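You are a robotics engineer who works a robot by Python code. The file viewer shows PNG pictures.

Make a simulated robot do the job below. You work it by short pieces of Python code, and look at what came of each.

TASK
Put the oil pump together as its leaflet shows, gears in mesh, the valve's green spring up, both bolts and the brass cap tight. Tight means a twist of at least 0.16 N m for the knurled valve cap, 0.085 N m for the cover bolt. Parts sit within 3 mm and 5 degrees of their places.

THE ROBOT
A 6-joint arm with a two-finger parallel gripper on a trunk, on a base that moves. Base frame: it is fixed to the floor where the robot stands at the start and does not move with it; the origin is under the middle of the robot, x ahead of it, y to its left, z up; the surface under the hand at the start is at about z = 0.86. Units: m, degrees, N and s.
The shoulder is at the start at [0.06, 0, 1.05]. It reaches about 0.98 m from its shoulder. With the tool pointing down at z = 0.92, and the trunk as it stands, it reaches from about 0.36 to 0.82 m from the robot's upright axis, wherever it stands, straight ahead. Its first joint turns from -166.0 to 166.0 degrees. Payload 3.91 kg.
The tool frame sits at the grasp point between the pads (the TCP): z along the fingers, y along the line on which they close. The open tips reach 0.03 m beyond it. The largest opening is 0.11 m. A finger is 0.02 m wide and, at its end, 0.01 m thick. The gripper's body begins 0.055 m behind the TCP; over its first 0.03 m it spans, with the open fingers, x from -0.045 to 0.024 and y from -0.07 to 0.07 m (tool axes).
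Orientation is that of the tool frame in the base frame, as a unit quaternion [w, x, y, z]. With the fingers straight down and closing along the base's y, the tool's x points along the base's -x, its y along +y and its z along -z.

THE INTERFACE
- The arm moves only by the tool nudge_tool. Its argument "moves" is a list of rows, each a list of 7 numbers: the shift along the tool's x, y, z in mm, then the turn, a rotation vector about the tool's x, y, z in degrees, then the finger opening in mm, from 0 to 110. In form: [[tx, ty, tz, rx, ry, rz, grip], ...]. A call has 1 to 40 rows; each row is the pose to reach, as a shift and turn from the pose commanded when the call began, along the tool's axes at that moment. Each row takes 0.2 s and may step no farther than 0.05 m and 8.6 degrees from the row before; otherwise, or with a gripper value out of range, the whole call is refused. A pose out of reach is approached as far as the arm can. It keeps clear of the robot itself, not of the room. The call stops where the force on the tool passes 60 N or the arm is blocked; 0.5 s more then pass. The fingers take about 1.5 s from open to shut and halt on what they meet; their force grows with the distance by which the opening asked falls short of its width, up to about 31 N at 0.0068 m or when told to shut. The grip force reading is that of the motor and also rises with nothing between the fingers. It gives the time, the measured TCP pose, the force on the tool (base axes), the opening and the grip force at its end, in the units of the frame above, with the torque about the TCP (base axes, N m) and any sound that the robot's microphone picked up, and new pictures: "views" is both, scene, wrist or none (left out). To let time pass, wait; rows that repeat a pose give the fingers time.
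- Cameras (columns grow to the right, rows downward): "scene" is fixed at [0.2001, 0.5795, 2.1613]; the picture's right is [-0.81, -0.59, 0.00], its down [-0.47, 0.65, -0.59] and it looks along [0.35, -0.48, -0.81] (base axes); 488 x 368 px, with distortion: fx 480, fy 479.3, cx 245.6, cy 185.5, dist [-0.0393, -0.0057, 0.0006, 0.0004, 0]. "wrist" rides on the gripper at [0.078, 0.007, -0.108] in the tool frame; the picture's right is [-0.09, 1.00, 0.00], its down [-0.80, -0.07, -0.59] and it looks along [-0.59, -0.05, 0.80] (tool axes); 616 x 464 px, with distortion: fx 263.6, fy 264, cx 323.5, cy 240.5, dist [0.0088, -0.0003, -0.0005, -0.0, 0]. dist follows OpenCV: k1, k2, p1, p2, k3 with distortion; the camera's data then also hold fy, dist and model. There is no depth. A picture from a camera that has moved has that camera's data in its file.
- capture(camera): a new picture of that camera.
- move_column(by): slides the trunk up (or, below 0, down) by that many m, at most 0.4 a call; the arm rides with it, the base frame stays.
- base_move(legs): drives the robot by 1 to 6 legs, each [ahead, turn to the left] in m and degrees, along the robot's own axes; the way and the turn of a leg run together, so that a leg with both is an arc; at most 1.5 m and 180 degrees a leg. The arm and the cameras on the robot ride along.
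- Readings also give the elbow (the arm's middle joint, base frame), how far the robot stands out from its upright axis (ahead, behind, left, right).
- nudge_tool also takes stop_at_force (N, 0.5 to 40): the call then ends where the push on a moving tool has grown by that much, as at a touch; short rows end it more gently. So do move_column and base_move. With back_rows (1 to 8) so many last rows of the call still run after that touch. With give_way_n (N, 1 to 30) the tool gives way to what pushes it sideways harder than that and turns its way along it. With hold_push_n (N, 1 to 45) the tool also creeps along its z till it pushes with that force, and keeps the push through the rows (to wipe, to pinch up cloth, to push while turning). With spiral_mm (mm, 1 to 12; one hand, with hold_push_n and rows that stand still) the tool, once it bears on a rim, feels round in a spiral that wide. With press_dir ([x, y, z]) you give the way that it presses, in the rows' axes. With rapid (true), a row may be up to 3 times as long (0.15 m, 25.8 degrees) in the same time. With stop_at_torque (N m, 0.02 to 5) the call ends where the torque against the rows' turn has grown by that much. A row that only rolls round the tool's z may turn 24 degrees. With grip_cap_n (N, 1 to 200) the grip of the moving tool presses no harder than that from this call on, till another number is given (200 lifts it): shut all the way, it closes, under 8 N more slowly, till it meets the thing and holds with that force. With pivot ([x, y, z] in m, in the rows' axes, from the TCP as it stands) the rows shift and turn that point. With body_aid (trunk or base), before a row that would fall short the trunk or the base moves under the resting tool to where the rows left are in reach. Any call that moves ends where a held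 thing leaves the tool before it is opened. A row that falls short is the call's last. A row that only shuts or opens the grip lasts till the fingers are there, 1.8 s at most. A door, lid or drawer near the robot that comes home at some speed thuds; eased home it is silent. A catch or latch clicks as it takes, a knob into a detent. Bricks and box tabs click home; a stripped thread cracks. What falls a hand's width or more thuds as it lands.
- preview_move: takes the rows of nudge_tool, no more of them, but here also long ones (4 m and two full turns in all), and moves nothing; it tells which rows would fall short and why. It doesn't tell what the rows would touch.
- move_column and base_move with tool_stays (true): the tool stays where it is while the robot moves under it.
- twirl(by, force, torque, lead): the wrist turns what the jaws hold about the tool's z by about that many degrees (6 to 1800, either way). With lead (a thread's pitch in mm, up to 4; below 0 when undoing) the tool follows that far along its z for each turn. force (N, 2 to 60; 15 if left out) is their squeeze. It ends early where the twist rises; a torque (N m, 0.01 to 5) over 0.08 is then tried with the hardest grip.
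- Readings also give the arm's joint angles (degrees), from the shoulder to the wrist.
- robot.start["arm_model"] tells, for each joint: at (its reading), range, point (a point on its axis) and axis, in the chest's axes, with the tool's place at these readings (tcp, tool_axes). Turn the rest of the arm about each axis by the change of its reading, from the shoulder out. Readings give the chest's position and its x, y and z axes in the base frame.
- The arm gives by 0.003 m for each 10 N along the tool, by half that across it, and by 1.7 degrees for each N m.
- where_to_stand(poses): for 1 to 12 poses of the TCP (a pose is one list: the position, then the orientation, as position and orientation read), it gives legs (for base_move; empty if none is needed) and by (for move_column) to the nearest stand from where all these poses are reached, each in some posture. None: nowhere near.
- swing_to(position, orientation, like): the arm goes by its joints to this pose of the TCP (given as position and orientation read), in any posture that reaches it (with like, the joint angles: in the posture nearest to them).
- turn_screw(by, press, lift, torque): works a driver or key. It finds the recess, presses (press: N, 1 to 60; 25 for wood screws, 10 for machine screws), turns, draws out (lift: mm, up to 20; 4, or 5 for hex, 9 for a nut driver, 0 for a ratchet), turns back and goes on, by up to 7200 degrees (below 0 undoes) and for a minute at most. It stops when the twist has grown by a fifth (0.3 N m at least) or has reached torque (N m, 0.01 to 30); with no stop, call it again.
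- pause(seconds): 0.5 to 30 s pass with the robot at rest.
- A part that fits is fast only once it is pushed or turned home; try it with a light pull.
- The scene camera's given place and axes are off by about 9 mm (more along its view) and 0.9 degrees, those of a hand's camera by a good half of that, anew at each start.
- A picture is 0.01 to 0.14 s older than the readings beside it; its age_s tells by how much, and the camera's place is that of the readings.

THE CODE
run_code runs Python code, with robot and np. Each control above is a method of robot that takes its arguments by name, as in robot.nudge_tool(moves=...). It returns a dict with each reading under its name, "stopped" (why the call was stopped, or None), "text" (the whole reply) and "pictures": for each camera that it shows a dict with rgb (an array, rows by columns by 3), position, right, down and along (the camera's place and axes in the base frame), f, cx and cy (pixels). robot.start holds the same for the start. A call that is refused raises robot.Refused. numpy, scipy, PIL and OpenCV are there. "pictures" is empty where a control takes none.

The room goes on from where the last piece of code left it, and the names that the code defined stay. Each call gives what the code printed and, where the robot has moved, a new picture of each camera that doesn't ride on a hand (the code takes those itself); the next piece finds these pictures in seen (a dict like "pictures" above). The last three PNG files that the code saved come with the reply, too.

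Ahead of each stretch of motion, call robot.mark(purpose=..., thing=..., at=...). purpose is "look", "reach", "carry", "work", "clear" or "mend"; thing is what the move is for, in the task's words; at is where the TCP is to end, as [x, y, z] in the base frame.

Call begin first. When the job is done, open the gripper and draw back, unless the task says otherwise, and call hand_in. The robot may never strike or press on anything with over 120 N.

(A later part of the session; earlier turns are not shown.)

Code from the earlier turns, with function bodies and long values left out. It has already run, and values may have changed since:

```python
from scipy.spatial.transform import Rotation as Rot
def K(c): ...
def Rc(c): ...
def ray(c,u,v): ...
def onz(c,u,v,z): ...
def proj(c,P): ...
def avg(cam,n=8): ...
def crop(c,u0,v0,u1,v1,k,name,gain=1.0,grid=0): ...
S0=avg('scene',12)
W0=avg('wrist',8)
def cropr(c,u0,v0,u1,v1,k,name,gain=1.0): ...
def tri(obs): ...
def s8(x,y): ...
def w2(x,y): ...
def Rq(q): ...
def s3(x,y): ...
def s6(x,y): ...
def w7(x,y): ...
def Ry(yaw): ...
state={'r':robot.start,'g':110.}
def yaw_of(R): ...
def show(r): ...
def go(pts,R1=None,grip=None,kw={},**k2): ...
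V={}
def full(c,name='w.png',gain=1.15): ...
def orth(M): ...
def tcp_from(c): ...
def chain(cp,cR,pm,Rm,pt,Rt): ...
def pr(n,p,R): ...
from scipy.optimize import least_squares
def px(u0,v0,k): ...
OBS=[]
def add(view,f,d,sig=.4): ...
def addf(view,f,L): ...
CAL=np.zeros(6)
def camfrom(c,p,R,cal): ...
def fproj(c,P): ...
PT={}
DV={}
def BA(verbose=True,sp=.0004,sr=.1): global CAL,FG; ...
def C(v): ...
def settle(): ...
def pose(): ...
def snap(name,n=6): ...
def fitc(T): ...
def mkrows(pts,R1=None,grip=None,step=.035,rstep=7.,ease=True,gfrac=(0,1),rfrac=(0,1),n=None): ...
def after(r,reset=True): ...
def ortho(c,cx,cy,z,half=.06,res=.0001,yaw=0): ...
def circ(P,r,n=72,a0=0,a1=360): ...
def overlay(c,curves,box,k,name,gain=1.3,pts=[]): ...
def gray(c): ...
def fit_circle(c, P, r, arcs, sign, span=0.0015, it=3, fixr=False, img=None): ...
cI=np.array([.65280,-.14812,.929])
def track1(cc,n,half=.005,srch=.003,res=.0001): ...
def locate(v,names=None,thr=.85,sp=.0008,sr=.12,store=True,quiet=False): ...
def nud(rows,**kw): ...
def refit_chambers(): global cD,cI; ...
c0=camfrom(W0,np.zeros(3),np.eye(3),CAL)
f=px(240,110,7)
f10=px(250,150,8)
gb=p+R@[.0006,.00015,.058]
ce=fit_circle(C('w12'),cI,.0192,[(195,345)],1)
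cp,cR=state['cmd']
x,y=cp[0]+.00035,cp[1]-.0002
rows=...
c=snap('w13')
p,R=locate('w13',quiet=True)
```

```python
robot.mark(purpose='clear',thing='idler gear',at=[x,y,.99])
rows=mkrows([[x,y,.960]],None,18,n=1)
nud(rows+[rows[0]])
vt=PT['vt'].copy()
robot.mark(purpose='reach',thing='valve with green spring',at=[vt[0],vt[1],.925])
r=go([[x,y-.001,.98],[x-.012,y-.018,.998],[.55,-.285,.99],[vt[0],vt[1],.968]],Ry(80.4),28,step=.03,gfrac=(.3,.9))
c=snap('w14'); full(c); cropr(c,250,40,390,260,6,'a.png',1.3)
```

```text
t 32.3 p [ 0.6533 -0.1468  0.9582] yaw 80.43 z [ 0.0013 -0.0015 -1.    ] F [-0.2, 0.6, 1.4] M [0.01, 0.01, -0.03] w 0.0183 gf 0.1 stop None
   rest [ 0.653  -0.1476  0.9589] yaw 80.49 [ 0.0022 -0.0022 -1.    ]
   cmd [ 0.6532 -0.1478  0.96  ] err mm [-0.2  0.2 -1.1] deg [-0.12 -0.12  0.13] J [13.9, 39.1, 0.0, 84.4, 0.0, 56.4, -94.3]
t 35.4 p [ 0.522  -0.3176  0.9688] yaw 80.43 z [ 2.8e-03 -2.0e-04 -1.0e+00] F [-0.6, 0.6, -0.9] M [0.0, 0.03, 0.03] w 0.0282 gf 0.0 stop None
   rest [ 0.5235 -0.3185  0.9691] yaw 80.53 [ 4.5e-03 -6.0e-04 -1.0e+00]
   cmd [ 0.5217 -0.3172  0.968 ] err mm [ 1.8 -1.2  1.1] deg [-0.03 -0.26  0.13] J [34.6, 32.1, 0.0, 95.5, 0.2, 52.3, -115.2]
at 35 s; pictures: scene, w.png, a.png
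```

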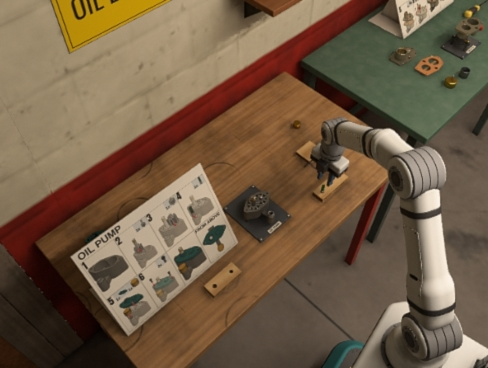

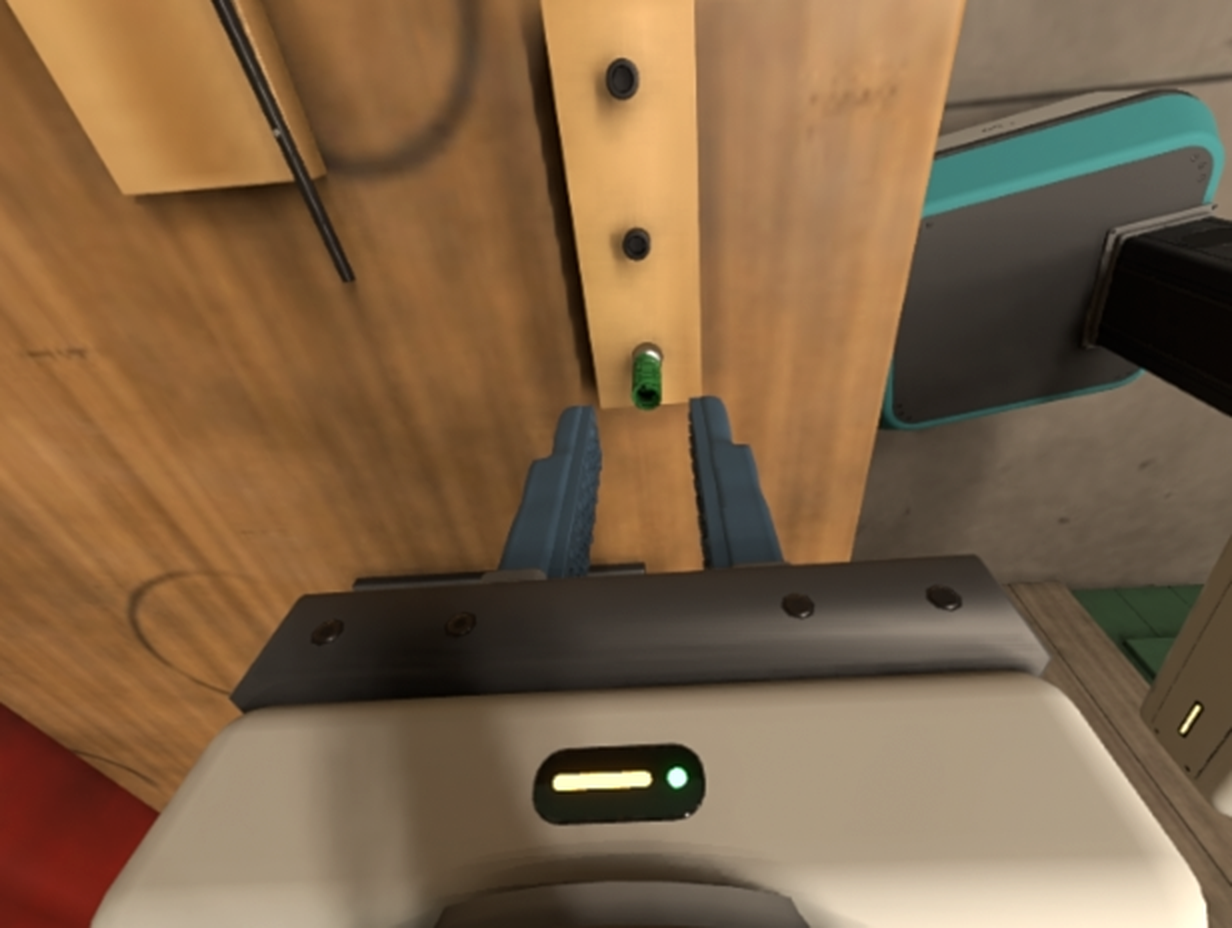

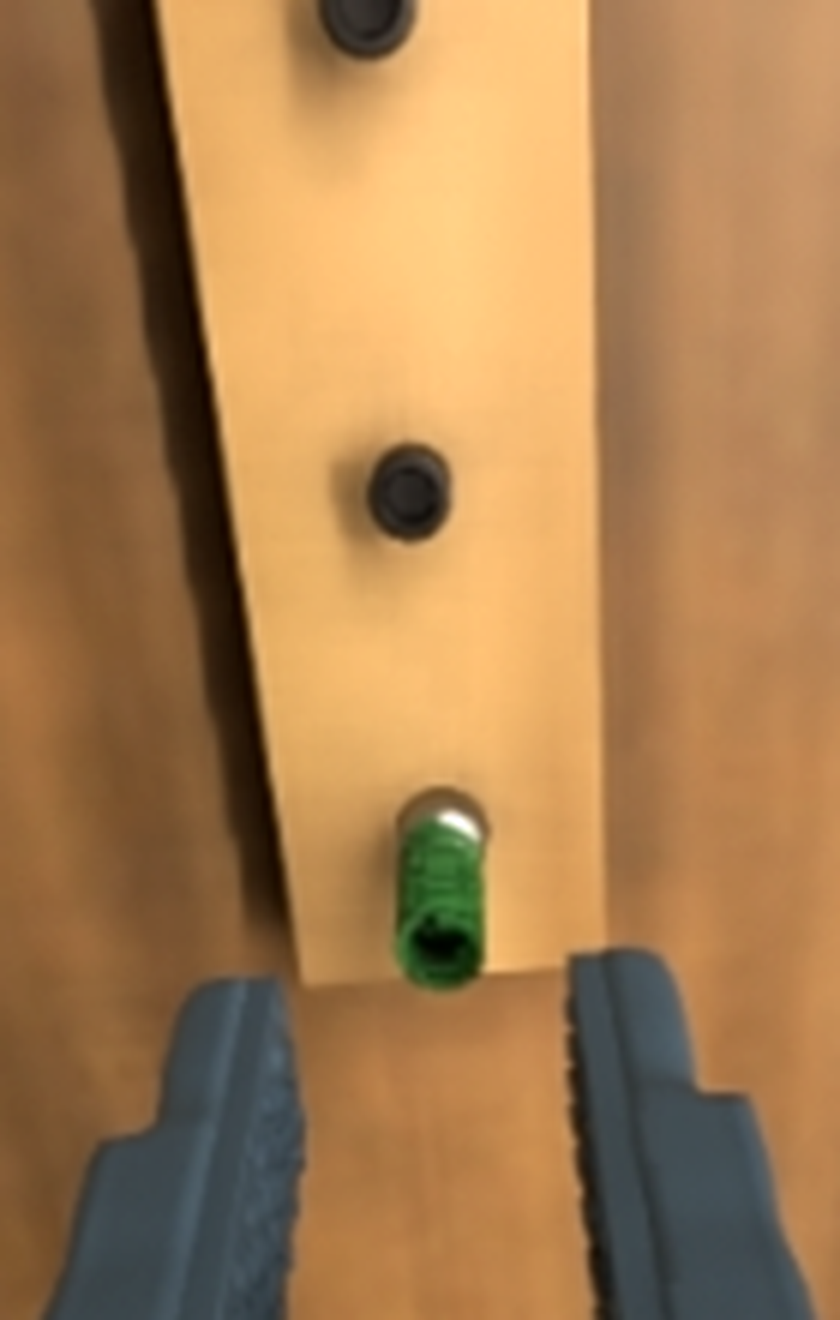

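```python
add('w14',px(250,40,6),dict(vt=(440,947),bolt1=(409,495),r3=(303,986)),.4)
add('w14',px(0,0,2),dict(bolt2=(622,77)),.5)
add('w1',px(0,100,6),dict(bolt1=(203,284)),.5)
OBS[:]=[o for o in OBS if not(o[0]=='w0' and o[1]=='bolt2')]
add('w0',px(160,180,9),dict(bolt2=(271,304)),.5)
BA(False,sp=.0008,sr=.12)
for n in('vt','bolt1','bolt2','r2','r3'): print(n,PT[n].round(4))
print(DV['w14'][:3], V['w14']['p']+DV['w14'][:3]-state['cmd'][0])
vt=PT['vt']; b1=PT['bolt1']; b2=PT['bolt2']
cv_=[circ(vt,.0055),circ([vt[0],vt[1],.880],.0062),circ(b1,.005),circ([b1[0],b1[1],b1[2]-.006],.005)]
overlay(C('w14'),cv_,(295,105,350,215),12,'a.png',1.5)
overlay(C('w1'),cv_,(20,125,100,165),16,'b.png',1.5)
overlay(C('w5'),cv_,(0,25,60,70),20,'c.png',1.5)
```

```text
cal mm [ 8.07  1.65 -7.39] +- [0.48 0.29 1.13] deg [-0.01  0.2  -0.25] +- [0.08 0.12 0.08] fg [ 9.5   0.98 30.26] cost 58.31421528335653 475
big [('w2', 'f1-1', [1.0, -0.5]), ('w2', 'f-1-1', [0.7, -1.0])]
vt [ 0.5223 -0.3177  0.9147]
bolt1 [ 0.5146 -0.3619  0.8907]
bolt2 [ 0.507  -0.4066  0.8879]
r2 [ 0.5047 -0.2925  0.8781]
r3 [ 0.5477 -0.2993  0.8798]
[-0.00080857 -0.00010888 -0.00010087] [ 0.00101456 -0.00131821  0.0010009 ]
at 35 s; pictures: a.png, b.png, c.png
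```

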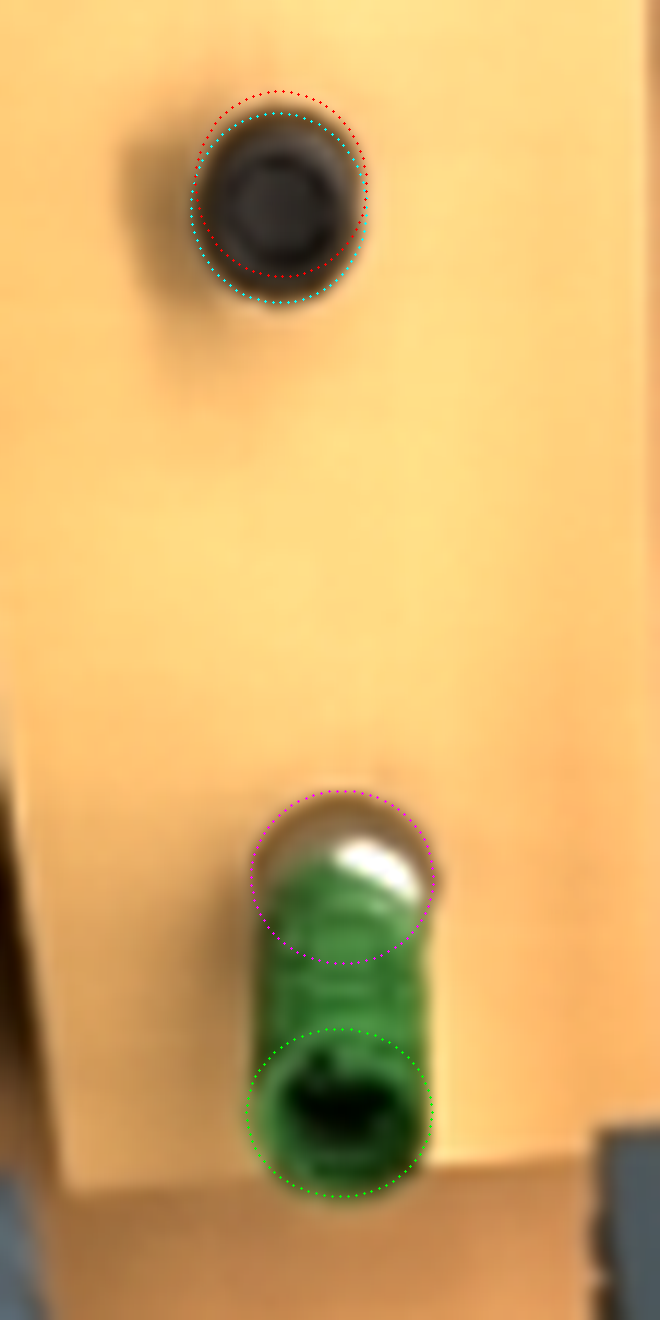

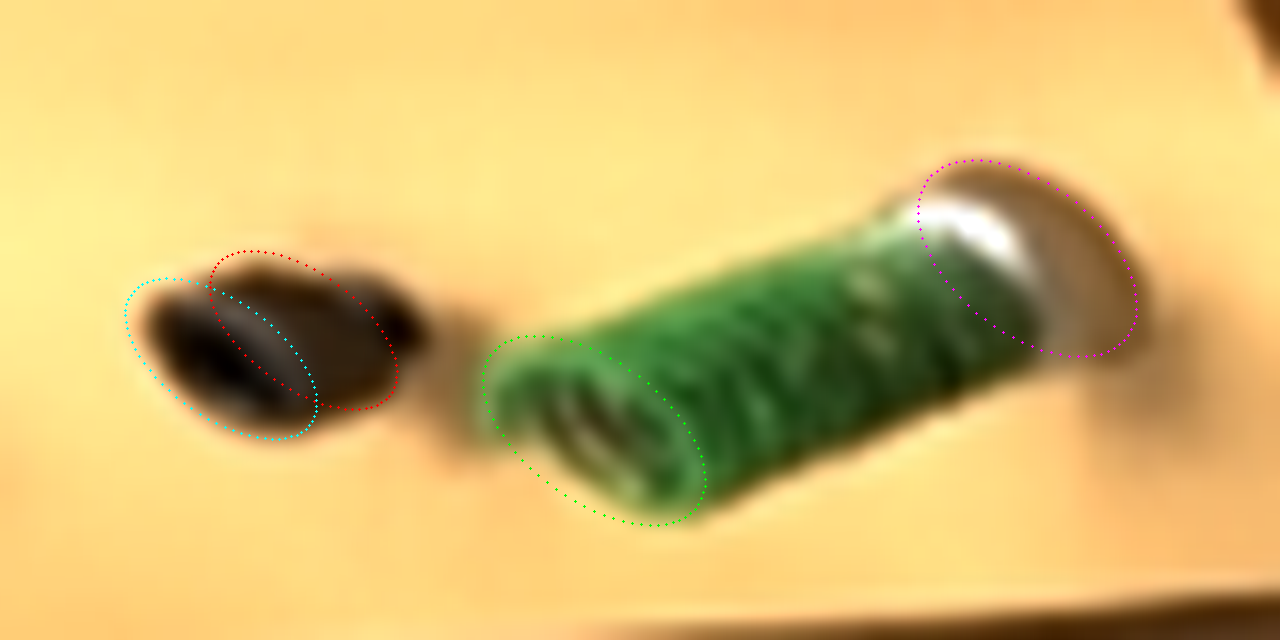

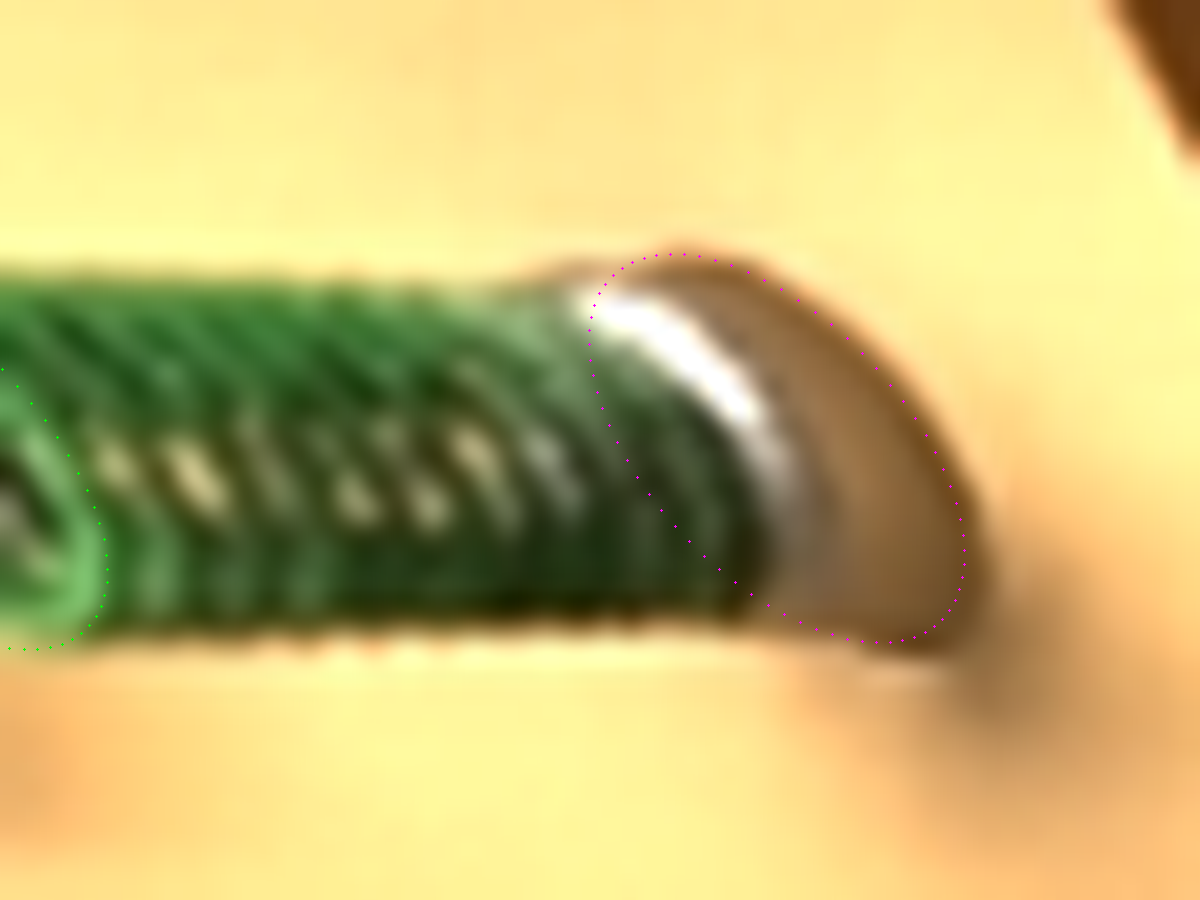

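```python
rows=mkrows([[vt[0]-.0002,vt[1]+.0002,.932]],Ry(80.4),17,step=.012)
rows.append(rows[-1][:6]+[0.])
r=nud(rows,grip_cap_n=18)
c=snap('w15'); cropr(c,270,150,370,260,10,'a.png',1.4)
```

```text
t 37.9 p [ 0.5224 -0.3162  0.9326] yaw 80.43 z [ 0.0015  0.0013 -1.    ] F [-0.3, 0.2, 0.0] M [-0.01, 0.0, -0.02] w 0.0101 gf 16.9 stop None
   rest [ 0.5232 -0.317   0.9347] yaw 80.48 [ 0.0017 -0.0014 -1.    ]
   cmd [ 0.5221 -0.3175  0.932 ] err mm [1.1 0.5 2.7] deg [-0.08 -0.1   0.08] J [34.4, 34.8, 0.0, 97.0, 0.1, 48.2, -115.0]
at 38 s; pictures: scene, a.png
```

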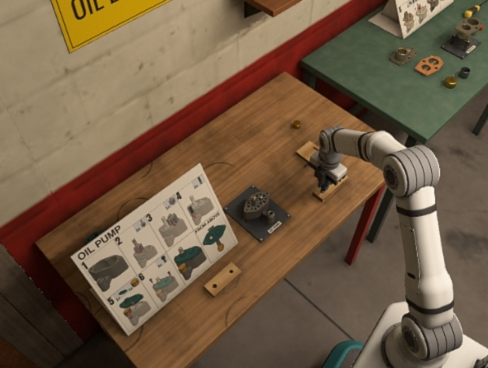

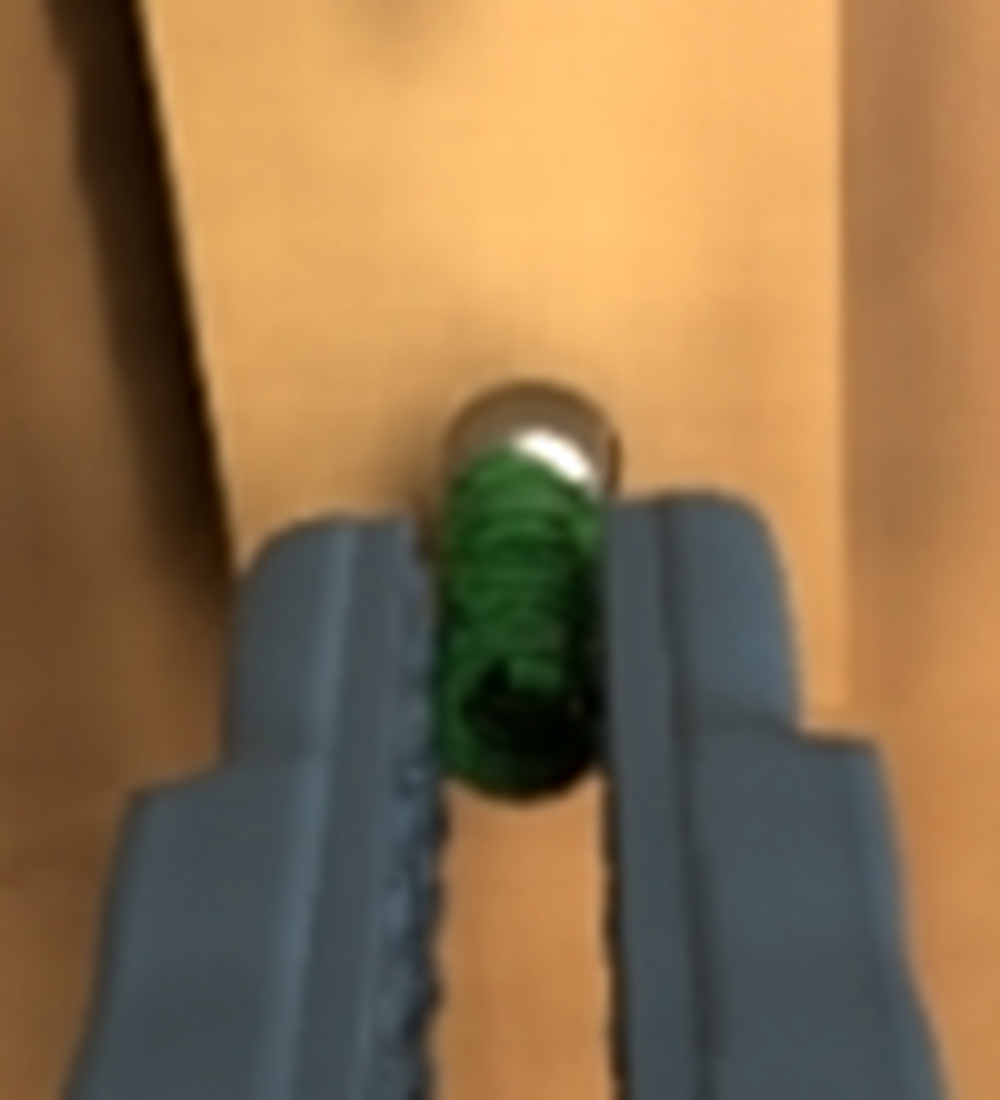

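```python
print(fit_circle(C('w5'),PT['vb'],.0064,[(0,360)],1),fit_circle(C('w6'),PT['vb'],.0064,[(0,360)],1),fit_circle(C('w11'),PT['vb'],.0064,[(0,360)],1),PT['vb'])
vb=PT['vb'].copy()
robot.mark(purpose='carry',thing='valve with green spring',at=[vb[0],vb[1],.96])
p=state['cmd'][0]
r=go([[p[0],p[1],.957],[p[0]+.002,p[1]+.004,.982],[.55,-.24,1.012],[.588,-.14,1.012],[vb[0],vb[1],1.004]],Ry(80.4),0,step=.03)
c=snap('w16'); full(c); p,R=locate('w16'); cropr(c,270,140,370,260,9,'a.png',1.4)
```

```text
(array([ 0.59644567, -0.12257772,  0.92617749]), np.float64(0.006422025138712127), 0.145) (array([ 0.59652802, -0.12268276,  0.92617749]), np.float64(0.006388951009753167), 0.169) (array([ 0.59614905, -0.12215139,  0.92617749]), np.float64(0.006231906777427815), 0.235) [ 0.59628168 -0.1223682   0.92617749]
t 40.7 p [ 0.5979 -0.1205  1.0022] yaw 80.34 z [ 0.  0. -1.] F [0.7, -0.8, 0.2] M [-0.04, 0.0, -0.07] w 0.0101 gf 16.9 stop None
   rest [ 0.5972 -0.1223  1.0025] yaw 80.42 [ 0.001  -0.0024 -1.    ]
   cmd [ 0.5963 -0.1224  1.004 ] err mm [ 0.9  0.1 -1.5] deg [-0.14 -0.06  0.02] J [12.8, 28.2, 0.0, 96.0, 0.0, 55.7, -93.2]
[('hL', 0.99, [0.1, 0.0]), ('hR', 0.99, [-0.1, -0.1]), ('l1', 1.0, [0.0, 0.0]), ('l2', 0.99, [0.1, -0.2]), ('l3', 0.98, [-0.1, 0.2]), ('l4', 1.0, [0.1, 0.1]), ('sR', 0.95, [-0.1, -0.1]), ('sLb', 0.94, [0.0, 0.1]), ('sRb', 0.94, [-0.1, -0.0])]
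loc d [-0.41 -0.28  0.83] [-0.01 -0.03  0.03]  vs cmd [ 0.52 -0.2  -0.67]
loc [ 0.5968 -0.1226  1.0033] yaw 80.45 [ 0.0014 -0.0026 -1.    ]
at 41 s; pictures: scene, w.png, a.png
```

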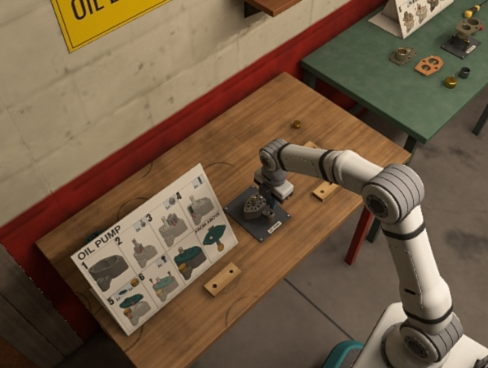

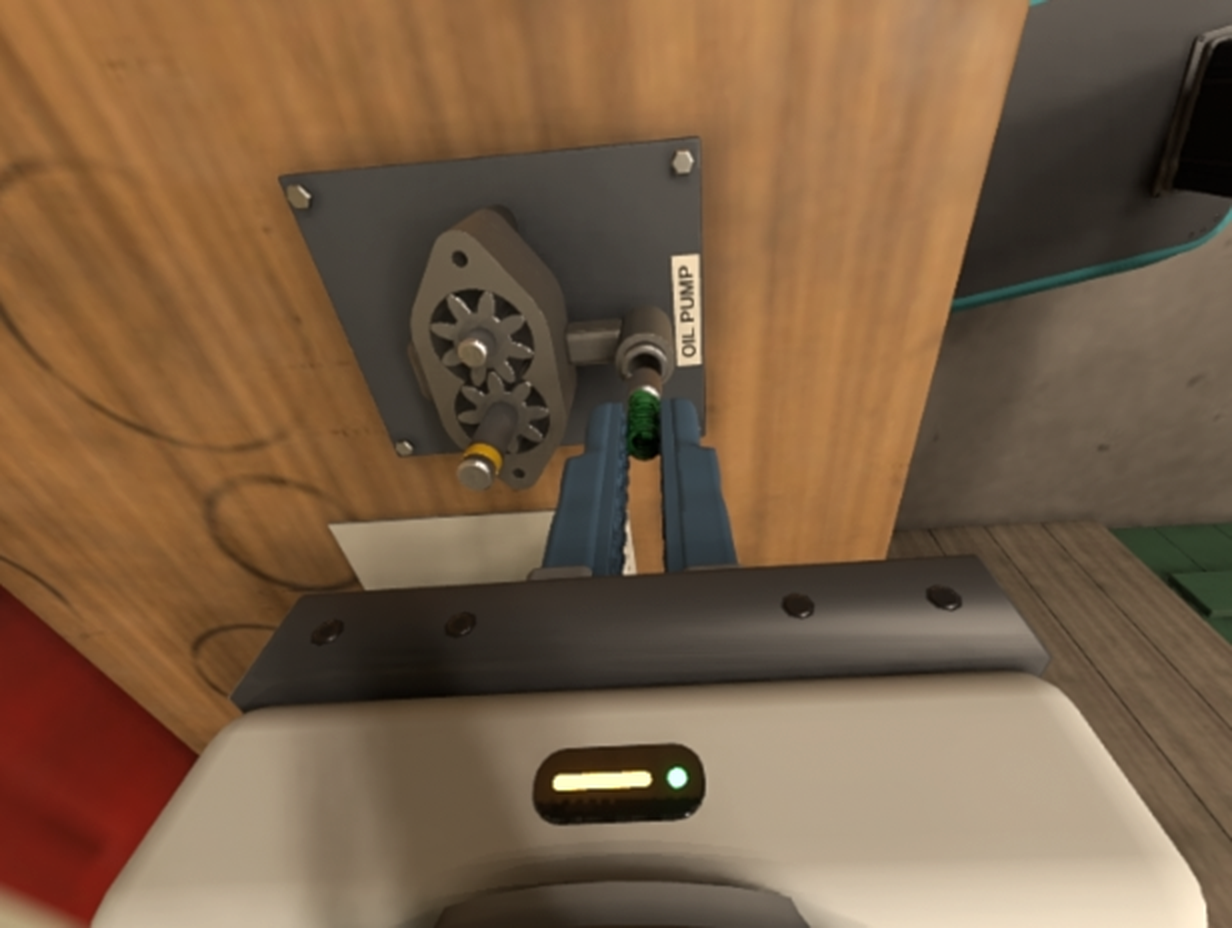

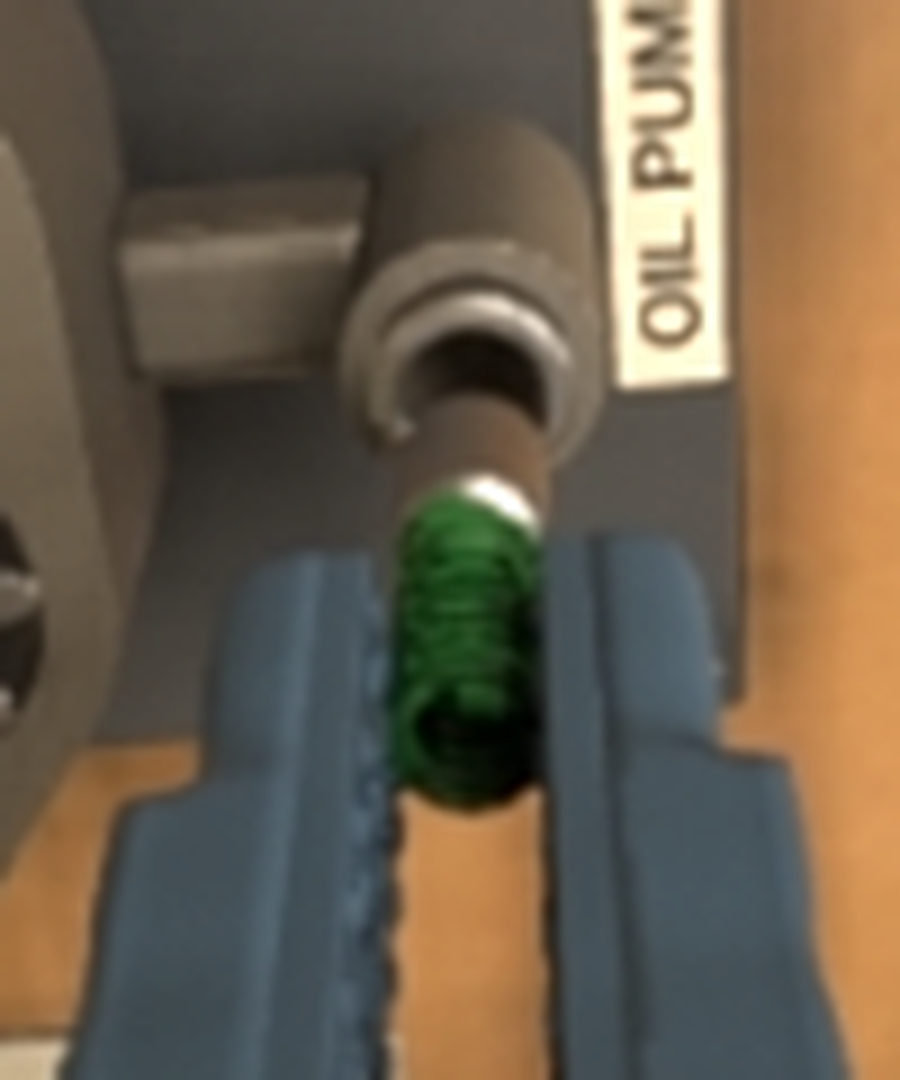

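```python
c0=camfrom(W0,np.zeros(3),np.eye(3),CAL); f=px(270,140,9)
print('top',[(onz(c0,*f(468,735),z)*1e3).round(1) for z in (.017,.018,.019)])
print('bot edge',[(onz(c0,*f(478,392),z)*1e3).round(1) for z in (.062,.064,.066,.068)])
print('rack edge',[(onz(c0,*px(270,150,10)(530,380),z)*1e3).round(1) for z in (.052,.053,.054)])
cc=C('w16')
print(fit_circle(cc,vb,.0064,[(190,330)],1))
overlay(cc,[circ(vb,.0064),circ(p+R@[.0005,0,.065],.0059),circ(p+R@[.0005,0,.047],.0059),circ(p+R@[.0005,0,.018],.0052)],(300,165,345,235),16,'a.png',1.5)
```

```text
top [array([ 2.8,  0.5, 17. ]), array([ 2.1,  0.4, 18. ]), array([ 1.5,  0.3, 19. ])]
bot edge [array([ 6.6,  1.3, 62. ]), array([ 5.7,  1.2, 64. ]), array([ 4.8,  1.2, 66. ]), array([ 4. ,  1.1, 68. ])]
rack edge [array([ 7.8,  1.4, 52. ]), array([ 7.4,  1.3, 53. ]), array([ 6.9,  1.3, 54. ])]
(array([ 0.59628922, -0.12033454,  0.92617749]), np.float64(0.008277210488087964), 0.456)
at 41 s; pictures: a.png
```

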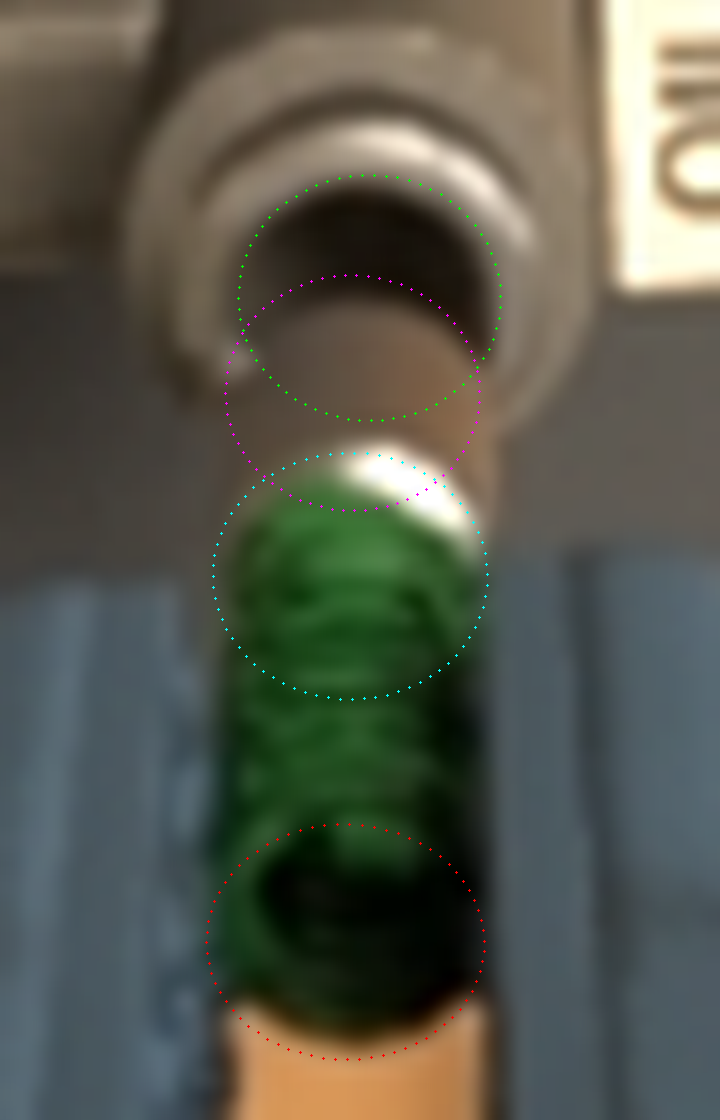

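```python
cp,cR=state['cmd']; x,y=cp[0]+.0002,cp[1]+.0016
r=go([[x,y,.990]],None,0,step=.007)
c=snap('w17'); p,R=locate('w17',quiet=True); cc=C('w17')
pb=p+R@[.0013,.00035,.061]; print(pb,vb)
overlay(cc,[circ(vb,.0064),circ(pb,.0059)],(300,165,345,235),16,'a.png',1.5)
```

```text
t 41.8 p [ 0.5963 -0.1195  0.9905] yaw 80.43 z [ 0.0015  0.0013 -1.    ] F [0.3, -0.3, -0.1] M [0.03, 0.04, 0.02] w 0.0101 gf 16.9 stop None
   rest [ 0.5962 -0.1218  0.9912] yaw 80.50 [ 0.001  -0.0023 -1.    ]
   cmd [ 0.5965 -0.1208  0.99  ] err mm [-0.3 -1.   1.2] deg [-0.13 -0.06  0.1 ] J [12.7, 28.9, 0.0, 96.8, 0.1, 54.1, -93.2]
loc d [0.02 0.87 0.6 ] [ 0.07 -0.04  0.  ]  vs cmd [-0.26 -0.11  1.8 ]
loc [ 0.5962 -0.1209  0.9918] yaw 80.50 [ 0.0017 -0.0011 -1.    ]
[ 0.59576553 -0.12217648  0.93079788] [ 0.59628168 -0.1223682   0.92617749]
at 42 s; pictures: scene, a.png
```

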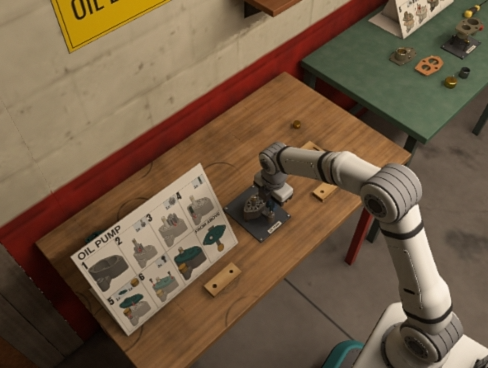

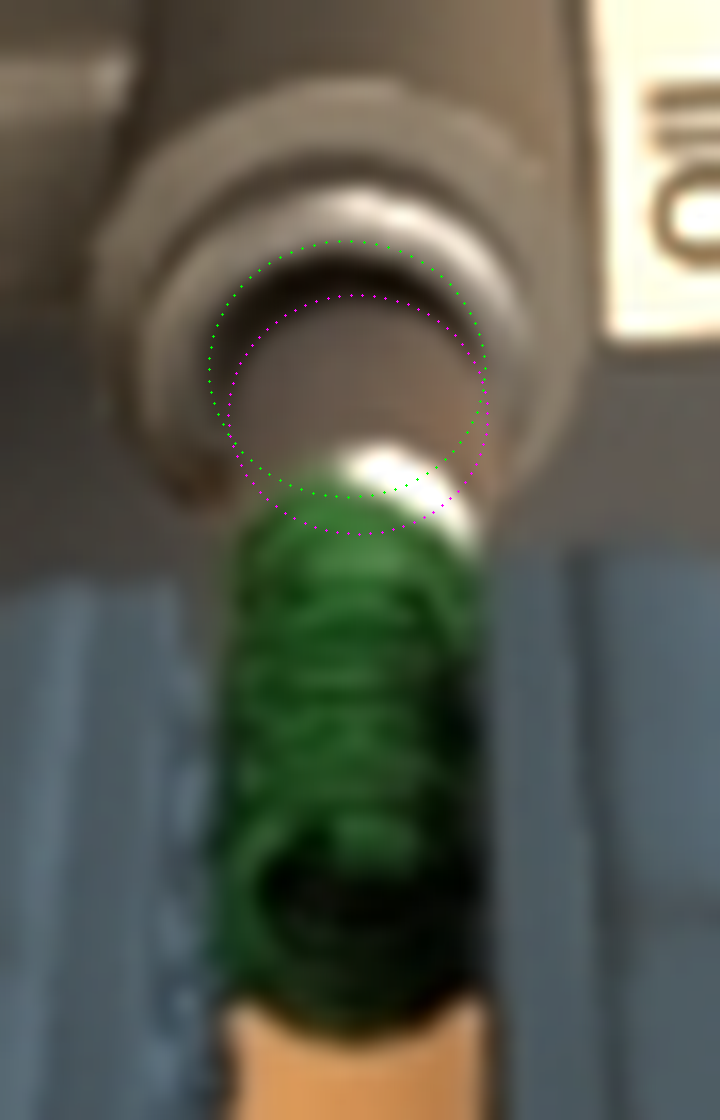

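```python
x+=.0004
rows=[]
for z in np.r_[.9885,.987,.9855,.984,.982,.979,.975,.971,.967,.963,.960,.958]: rows+=mkrows([[x,y,z]],None,0,n=1)
r=nud(rows,stop_at_force=4)
c=snap('w18'); p,R=locate('w18',quiet=True)
cropr(c,270,150,370,260,10,'a.png',1.4)
```

```text
t 44.5 p [ 0.5976 -0.1211  0.9598] yaw 80.43 z [ 0.0026 -0.0031 -1.    ] F [1.2, -1.8, 0.9] M [-0.09, -0.07, 0.0] w 0.0101 gf 16.7 stop None
   rest [ 0.5969 -0.1213  0.9601] yaw 80.46 [ 0.0051 -0.0029 -1.    ]
   cmd [ 0.5969 -0.1208  0.958 ] err mm [ 0.  -0.6  2.1] deg [-0.17 -0.29  0.06] J [12.7, 31.3, 0.0, 98.5, -0.1, 50.0, -93.1]
loc d [-0.29 -0.19  0.12] [-0.    0.06  0.05]  vs cmd [-0.28 -0.75  2.26]
loc [ 0.5966 -0.1215  0.9603] yaw 80.51 [ 0.0039 -0.0029 -1.    ]
at 45 s; pictures: scene, a.png
```

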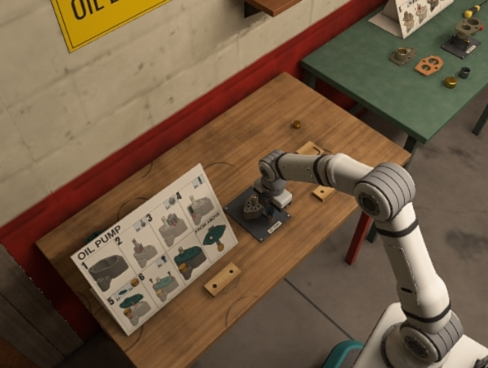

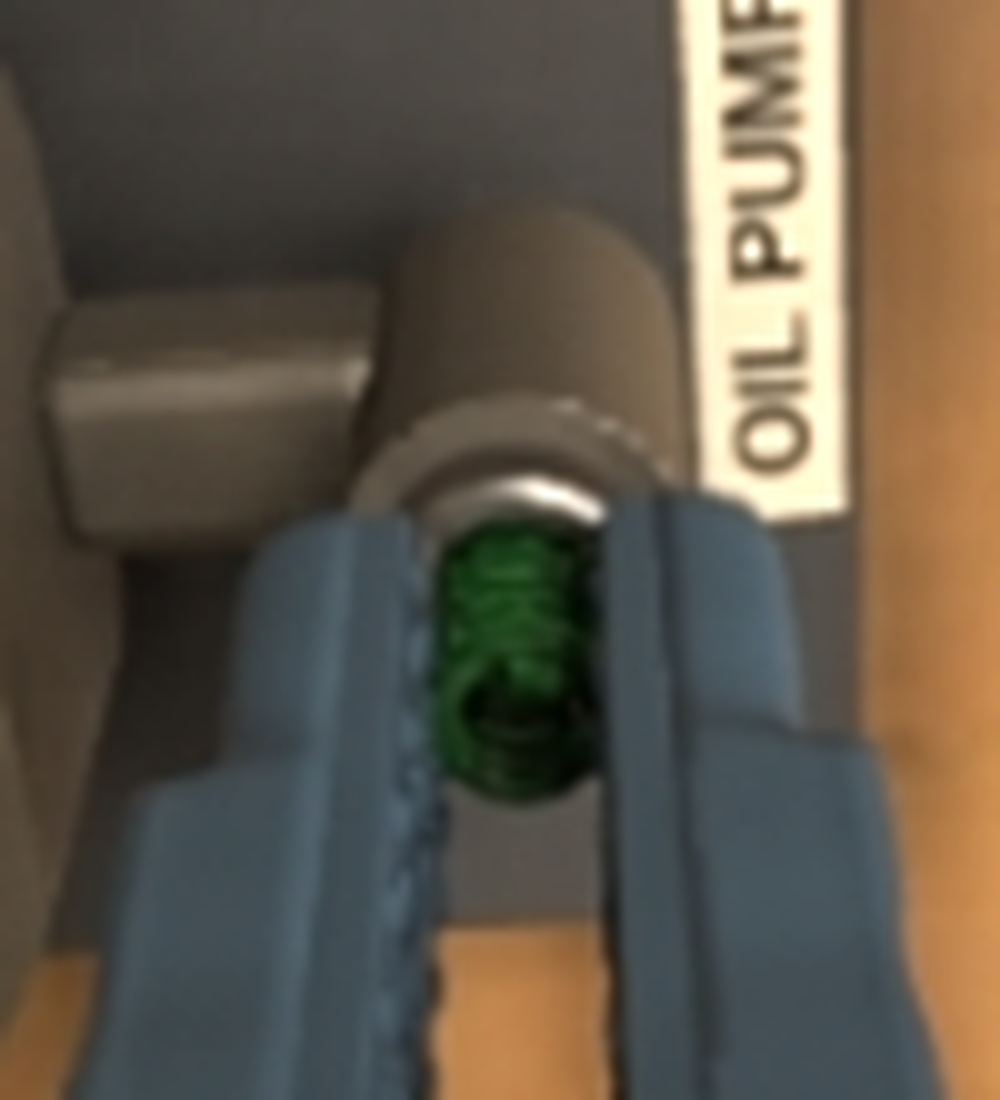

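```python
robot.mark(purpose='clear',thing='valve with green spring',at=[x,y,1.0])
rows=mkrows([[x,y-.0004,.957]],None,24,n=1)
nud(rows+[rows[0]],grip_cap_n=200)
c=snap('w19'); cropr(c,270,150,370,260,10,'a.png',1.4)
S1=avg('scene',10); cropr(S1,50,170,170,280,10,'b.png',1.6)
def s3(x,y): return ((x+.5)/3-.5,(y+.5)/3-.5)
# scene camera adjustment from wrist-measured points
SP=[('sR',s8(629,846)),('sL',s8(410,1034)),('sRb',s8(345,611)),('sLb',s8(131,787)),('vb',s8(487,823)),('hR',s8(458,666)),('hL',s8(293,798)),('cap',s8(695,104)),('bolt1',s8(968,579)),('st',s6(926,513)),('it',s6(1027,463)),('lf',s6(1067,319))]
def scam(x):
    d=dict(S0); d['position']=S0['position']+x[:3]; A=Rc(S0)@Rot.from_rotvec(x[3:]).as_matrix().T; d['right'],d['down'],d['along']=A; return d
s=least_squares(lambda x:np.r_[np.ravel([(fproj(scam(x),PT[n])[0]-uv)/.4 for n,uv in SP]),x[:3]/.01,x[3:]/np.radians(.9)],np.zeros(6),x_scale=.001,loss='soft_l1')
print(s.x,(s.fun[:-6]*.4).round(1)); SC=scam(s.x)
a=onz(SC,*s6(413,876),.864); b=onz(SC,*s6(1067,319),.864); print('leaflet bottom',a,b,np.linalg.norm(a-b))
for z in (1.09,1.1,1.11,1.12,1.13,1.14):
  c_=onz(SC,*s3(212,767),z);d=onz(SC,*s3(600,489),z);print(z,c_.round(3),d.round(3),np.linalg.norm(c_-d).round(3),((c_-a)@(a-b)/np.linalg.norm(a-b)).round(4),((d-b)@(a-b)/np.linalg.norm(a-b)).round(4))
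print('back foot',onz(C('w5'),*w2(817,507),.862),onz(C('w16'),*w2(329,524),.862),onz(SC,*s6(176,597),.862))
print('cover',onz(SC,*s6(155,300),.87),onz(SC,*s6(200,268),.87),onz(SC,*s6(250,245),.87))
print('table',onz(SC,*s3(105,725),.86),onz(SC,*s3(857,215),.86),onz(SC,*s3(400,1100),.86),onz(SC,*s3(600,1100),.86),onz(SC,*s3(900,810),.86))
```

```text
t 45.3 p [ 0.597  -0.1202  0.9584] yaw 80.43 z [ 0.0026 -0.0031 -1.    ] F [1.4, -0.3, 0.0] M [-0.01, 0.05, -0.02] w 0.024 gf 0.0 stop None
   rest [ 0.5964 -0.1206  0.9582] yaw 80.64 [ 0.0026 -0.0051 -1.    ]
   cmd [ 0.5969 -0.1212  0.957 ] err mm [-0.5  0.6  1.2] deg [-0.29 -0.15  0.24] J [12.6, 31.5, 0.0, 98.5, -0.1, 49.8, -93.0]
[-0.00047561 -0.00364641  0.00184343 -0.00466021  0.00269736 -0.00708729] [-0.3 -0.5 -0.  -0.3 -0.3  0.  -0.7 -0.3  0.4  0.8  0.   0.2  0.4  0.5
 -0.1  0.4  0.5 -0.2 -0.7  0.5  0.1 -1.3  0.7 -0.2]
leaflet bottom [0.71042897 0.40224894 0.864     ] [ 0.63938933 -0.00705075  0.864     ] 0.4154189083781302
1.09 [0.882 0.369 1.09 ] [ 0.805 -0.054  1.09 ] 0.43 -0.0032 -0.018
1.1 [0.876 0.371 1.1  ] [ 0.8   -0.048  1.1  ] 0.426 -0.0024 -0.0131
1.11 [0.869 0.373 1.11 ] [ 0.794 -0.042  1.11 ] 0.422 -0.0015 -0.0083
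1.12 [0.863 0.375 1.12 ] [ 0.788 -0.036  1.12 ] 0.418 -0.0007 -0.0035
1.13 [0.857 0.377 1.13 ] [ 0.783 -0.031  1.13 ] 0.414 0.0001 0.0013
1.14 [0.85  0.379 1.14 ] [ 0.777 -0.025  1.14 ] 0.41 0.0009 0.0061
back foot [ 0.82824237 -0.03944869  0.862     ] [ 0.82731122 -0.04082952  0.862     ] [0.89988954 0.36940681 0.862     ]
cover [1.0251276  0.26164875 0.87      ] [1.02015733 0.23454461 0.87      ] [1.00903715 0.2094029  0.87      ]
table [1.15610098 0.35722131 0.86      ] [ 0.95261418 -0.76802276  0.86      ] [0.64472396 0.45529102 0.86      ] [0.50158535 0.35156522 0.86      ] [ 0.43573555 -0.04312128  0.86      ]
at 45 s; pictures: scene, a.png, b.png
```

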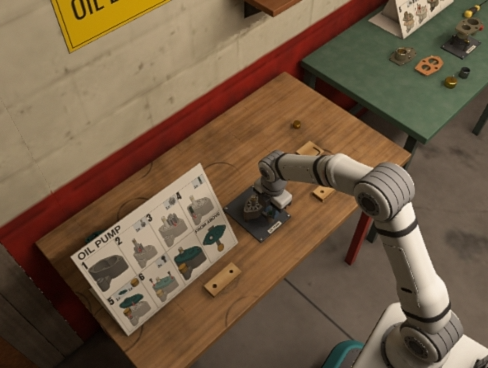

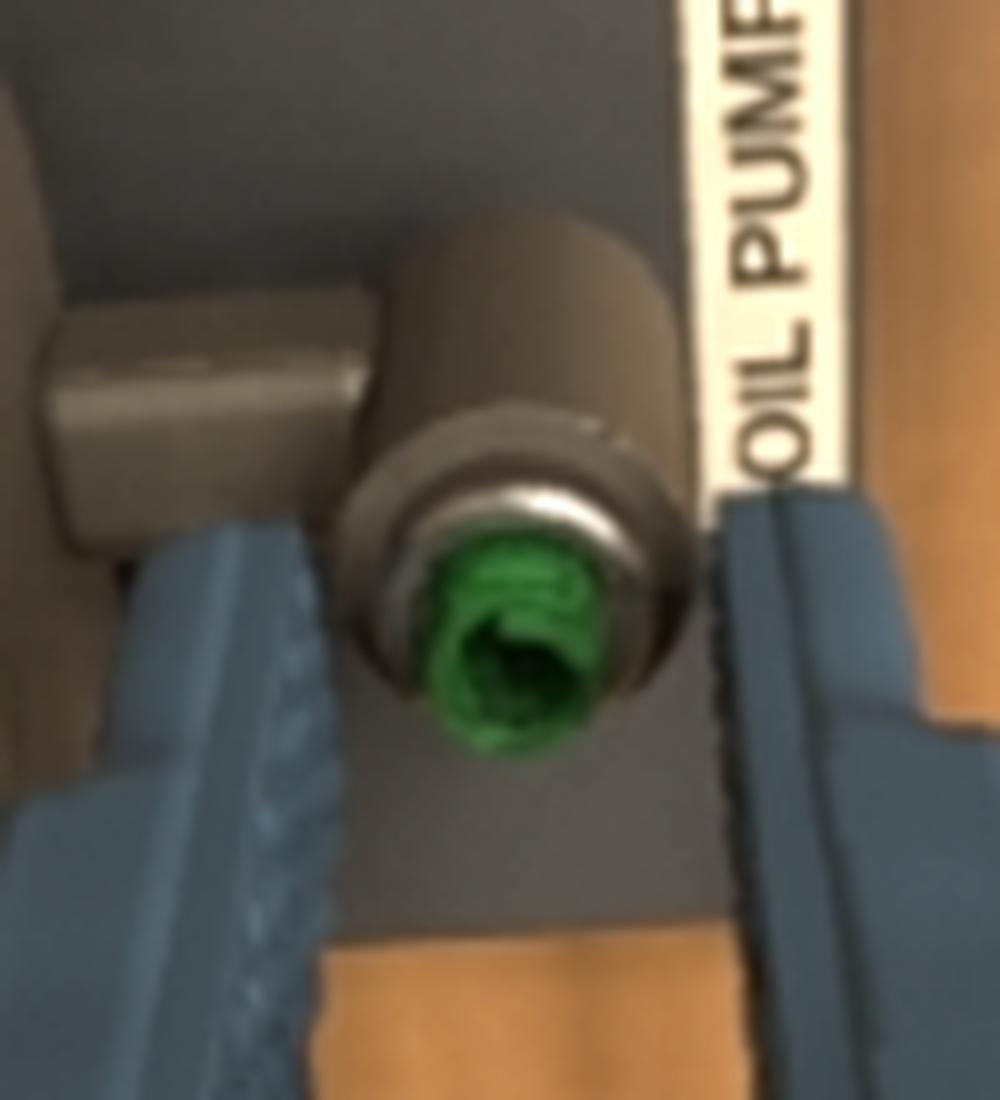

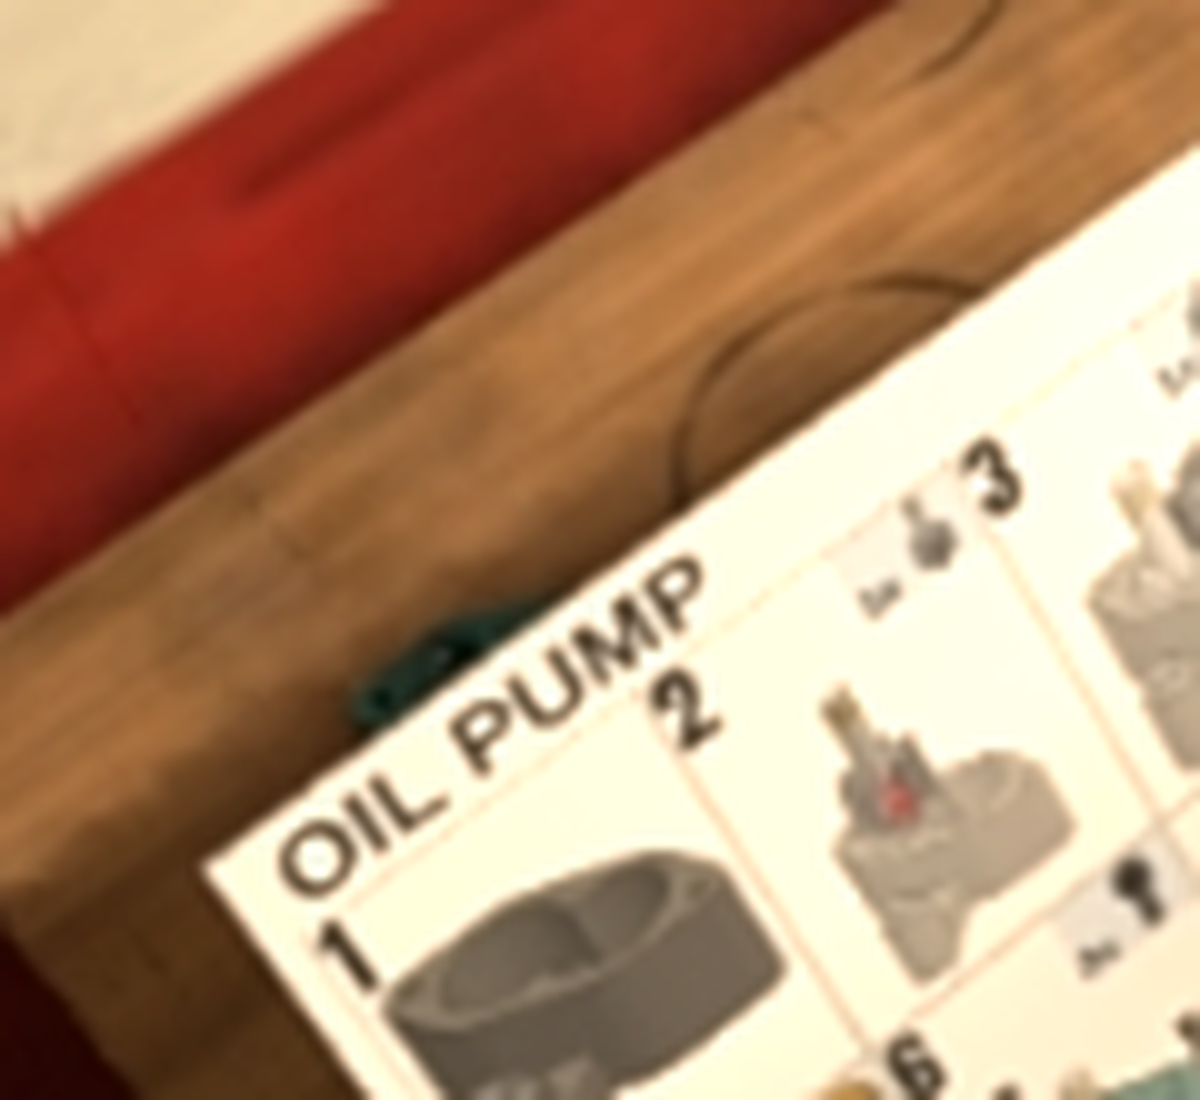

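```python
cropr(S1,330,230,488,368,8,'a.png',1.2)
for z in (.70,.75,.8,.85,.9):
    print(z,[onz(SC,*s3(*q),z)[:2].round(3) for q in [(1160,925),(1200,908),(1250,917),(1090,1070)]])
cropr(V['w14'],420,20,616,420,3,'b.png',1.5)
cropr(V['w19'],420,0,616,464,3,'c.png',1.5)
print(state['r']['text'])
for z in (.2,.25,.3,.35):
    print(z,[onz(C('w14'),*w2(*q),z)[:2].round(3) for q in [(1108,232),(1086,345),(1210,150),(890,420)]])
```

```text
0.7 [array([ 0.167, -0.166]), array([ 0.14 , -0.208]), array([ 0.092, -0.23 ]), array([0.157, 0.015])]
0.75 [array([ 0.168, -0.14 ]), array([ 0.142, -0.181]), array([ 0.095, -0.202]), array([0.158, 0.034])]
0.8 [array([ 0.169, -0.115]), array([ 0.144, -0.155]), array([ 0.099, -0.175]), array([0.16 , 0.053])]
0.85 [array([ 0.17, -0.09]), array([ 0.146, -0.128]), array([ 0.103, -0.147]), array([0.161, 0.072])]
0.9 [array([ 0.171, -0.064]), array([ 0.148, -0.101]), array([ 0.106, -0.12 ]), array([0.162, 0.092])]
time: 45.3
position: [0.597, -0.1202, 0.9584]
orientation: [0.0, -0.646, 0.764, -0.002]
force: [1.4, -0.3, 0.0]
moment: [-0.01, 0.05, -0.02]
gripper_width: 0.024
grip_force: 0.0
joint angles: [12.6, 31.5, 0.0, 98.5, -0.1, 49.8, -93.0]
elbow: [0.2947, -0.0515, 1.3727]
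joints allow a turn about the tool's z of: [260.0, -80.0]
trunk travel left (down, up): [-0.475, 0.135]
robot x, y, heading: [-0.0006, -0.0001, 0.1]
stands out: [0.656, 0.26, 0.263, 0.263]
chest position: [0.0001, 0.0007, 1.0507]
chest axes: [[1.0, 0.0, -0.0002], [0.0, 1.0, 0.0], [0.0002, 0.0, 1.0]]
0.2 [array([-0.136, -0.057]), array([-0.146,  0.131]), array([-0.246, -0.137]), array([0.179, 0.201])]
0.25 [array([-0.101, -0.076]), array([-0.109,  0.101]), array([-0.204, -0.152]), array([0.197, 0.167])]
0.3 [array([-0.065, -0.096]), array([-0.073,  0.071]), array([-0.162, -0.167]), array([0.215, 0.133])]
0.35 [array([-0.029, -0.115]), array([-0.036,  0.041]), array([-0.12 , -0.182]), array([0.233, 0.099])]
at 45 s; pictures: a.png, b.png, c.png
```

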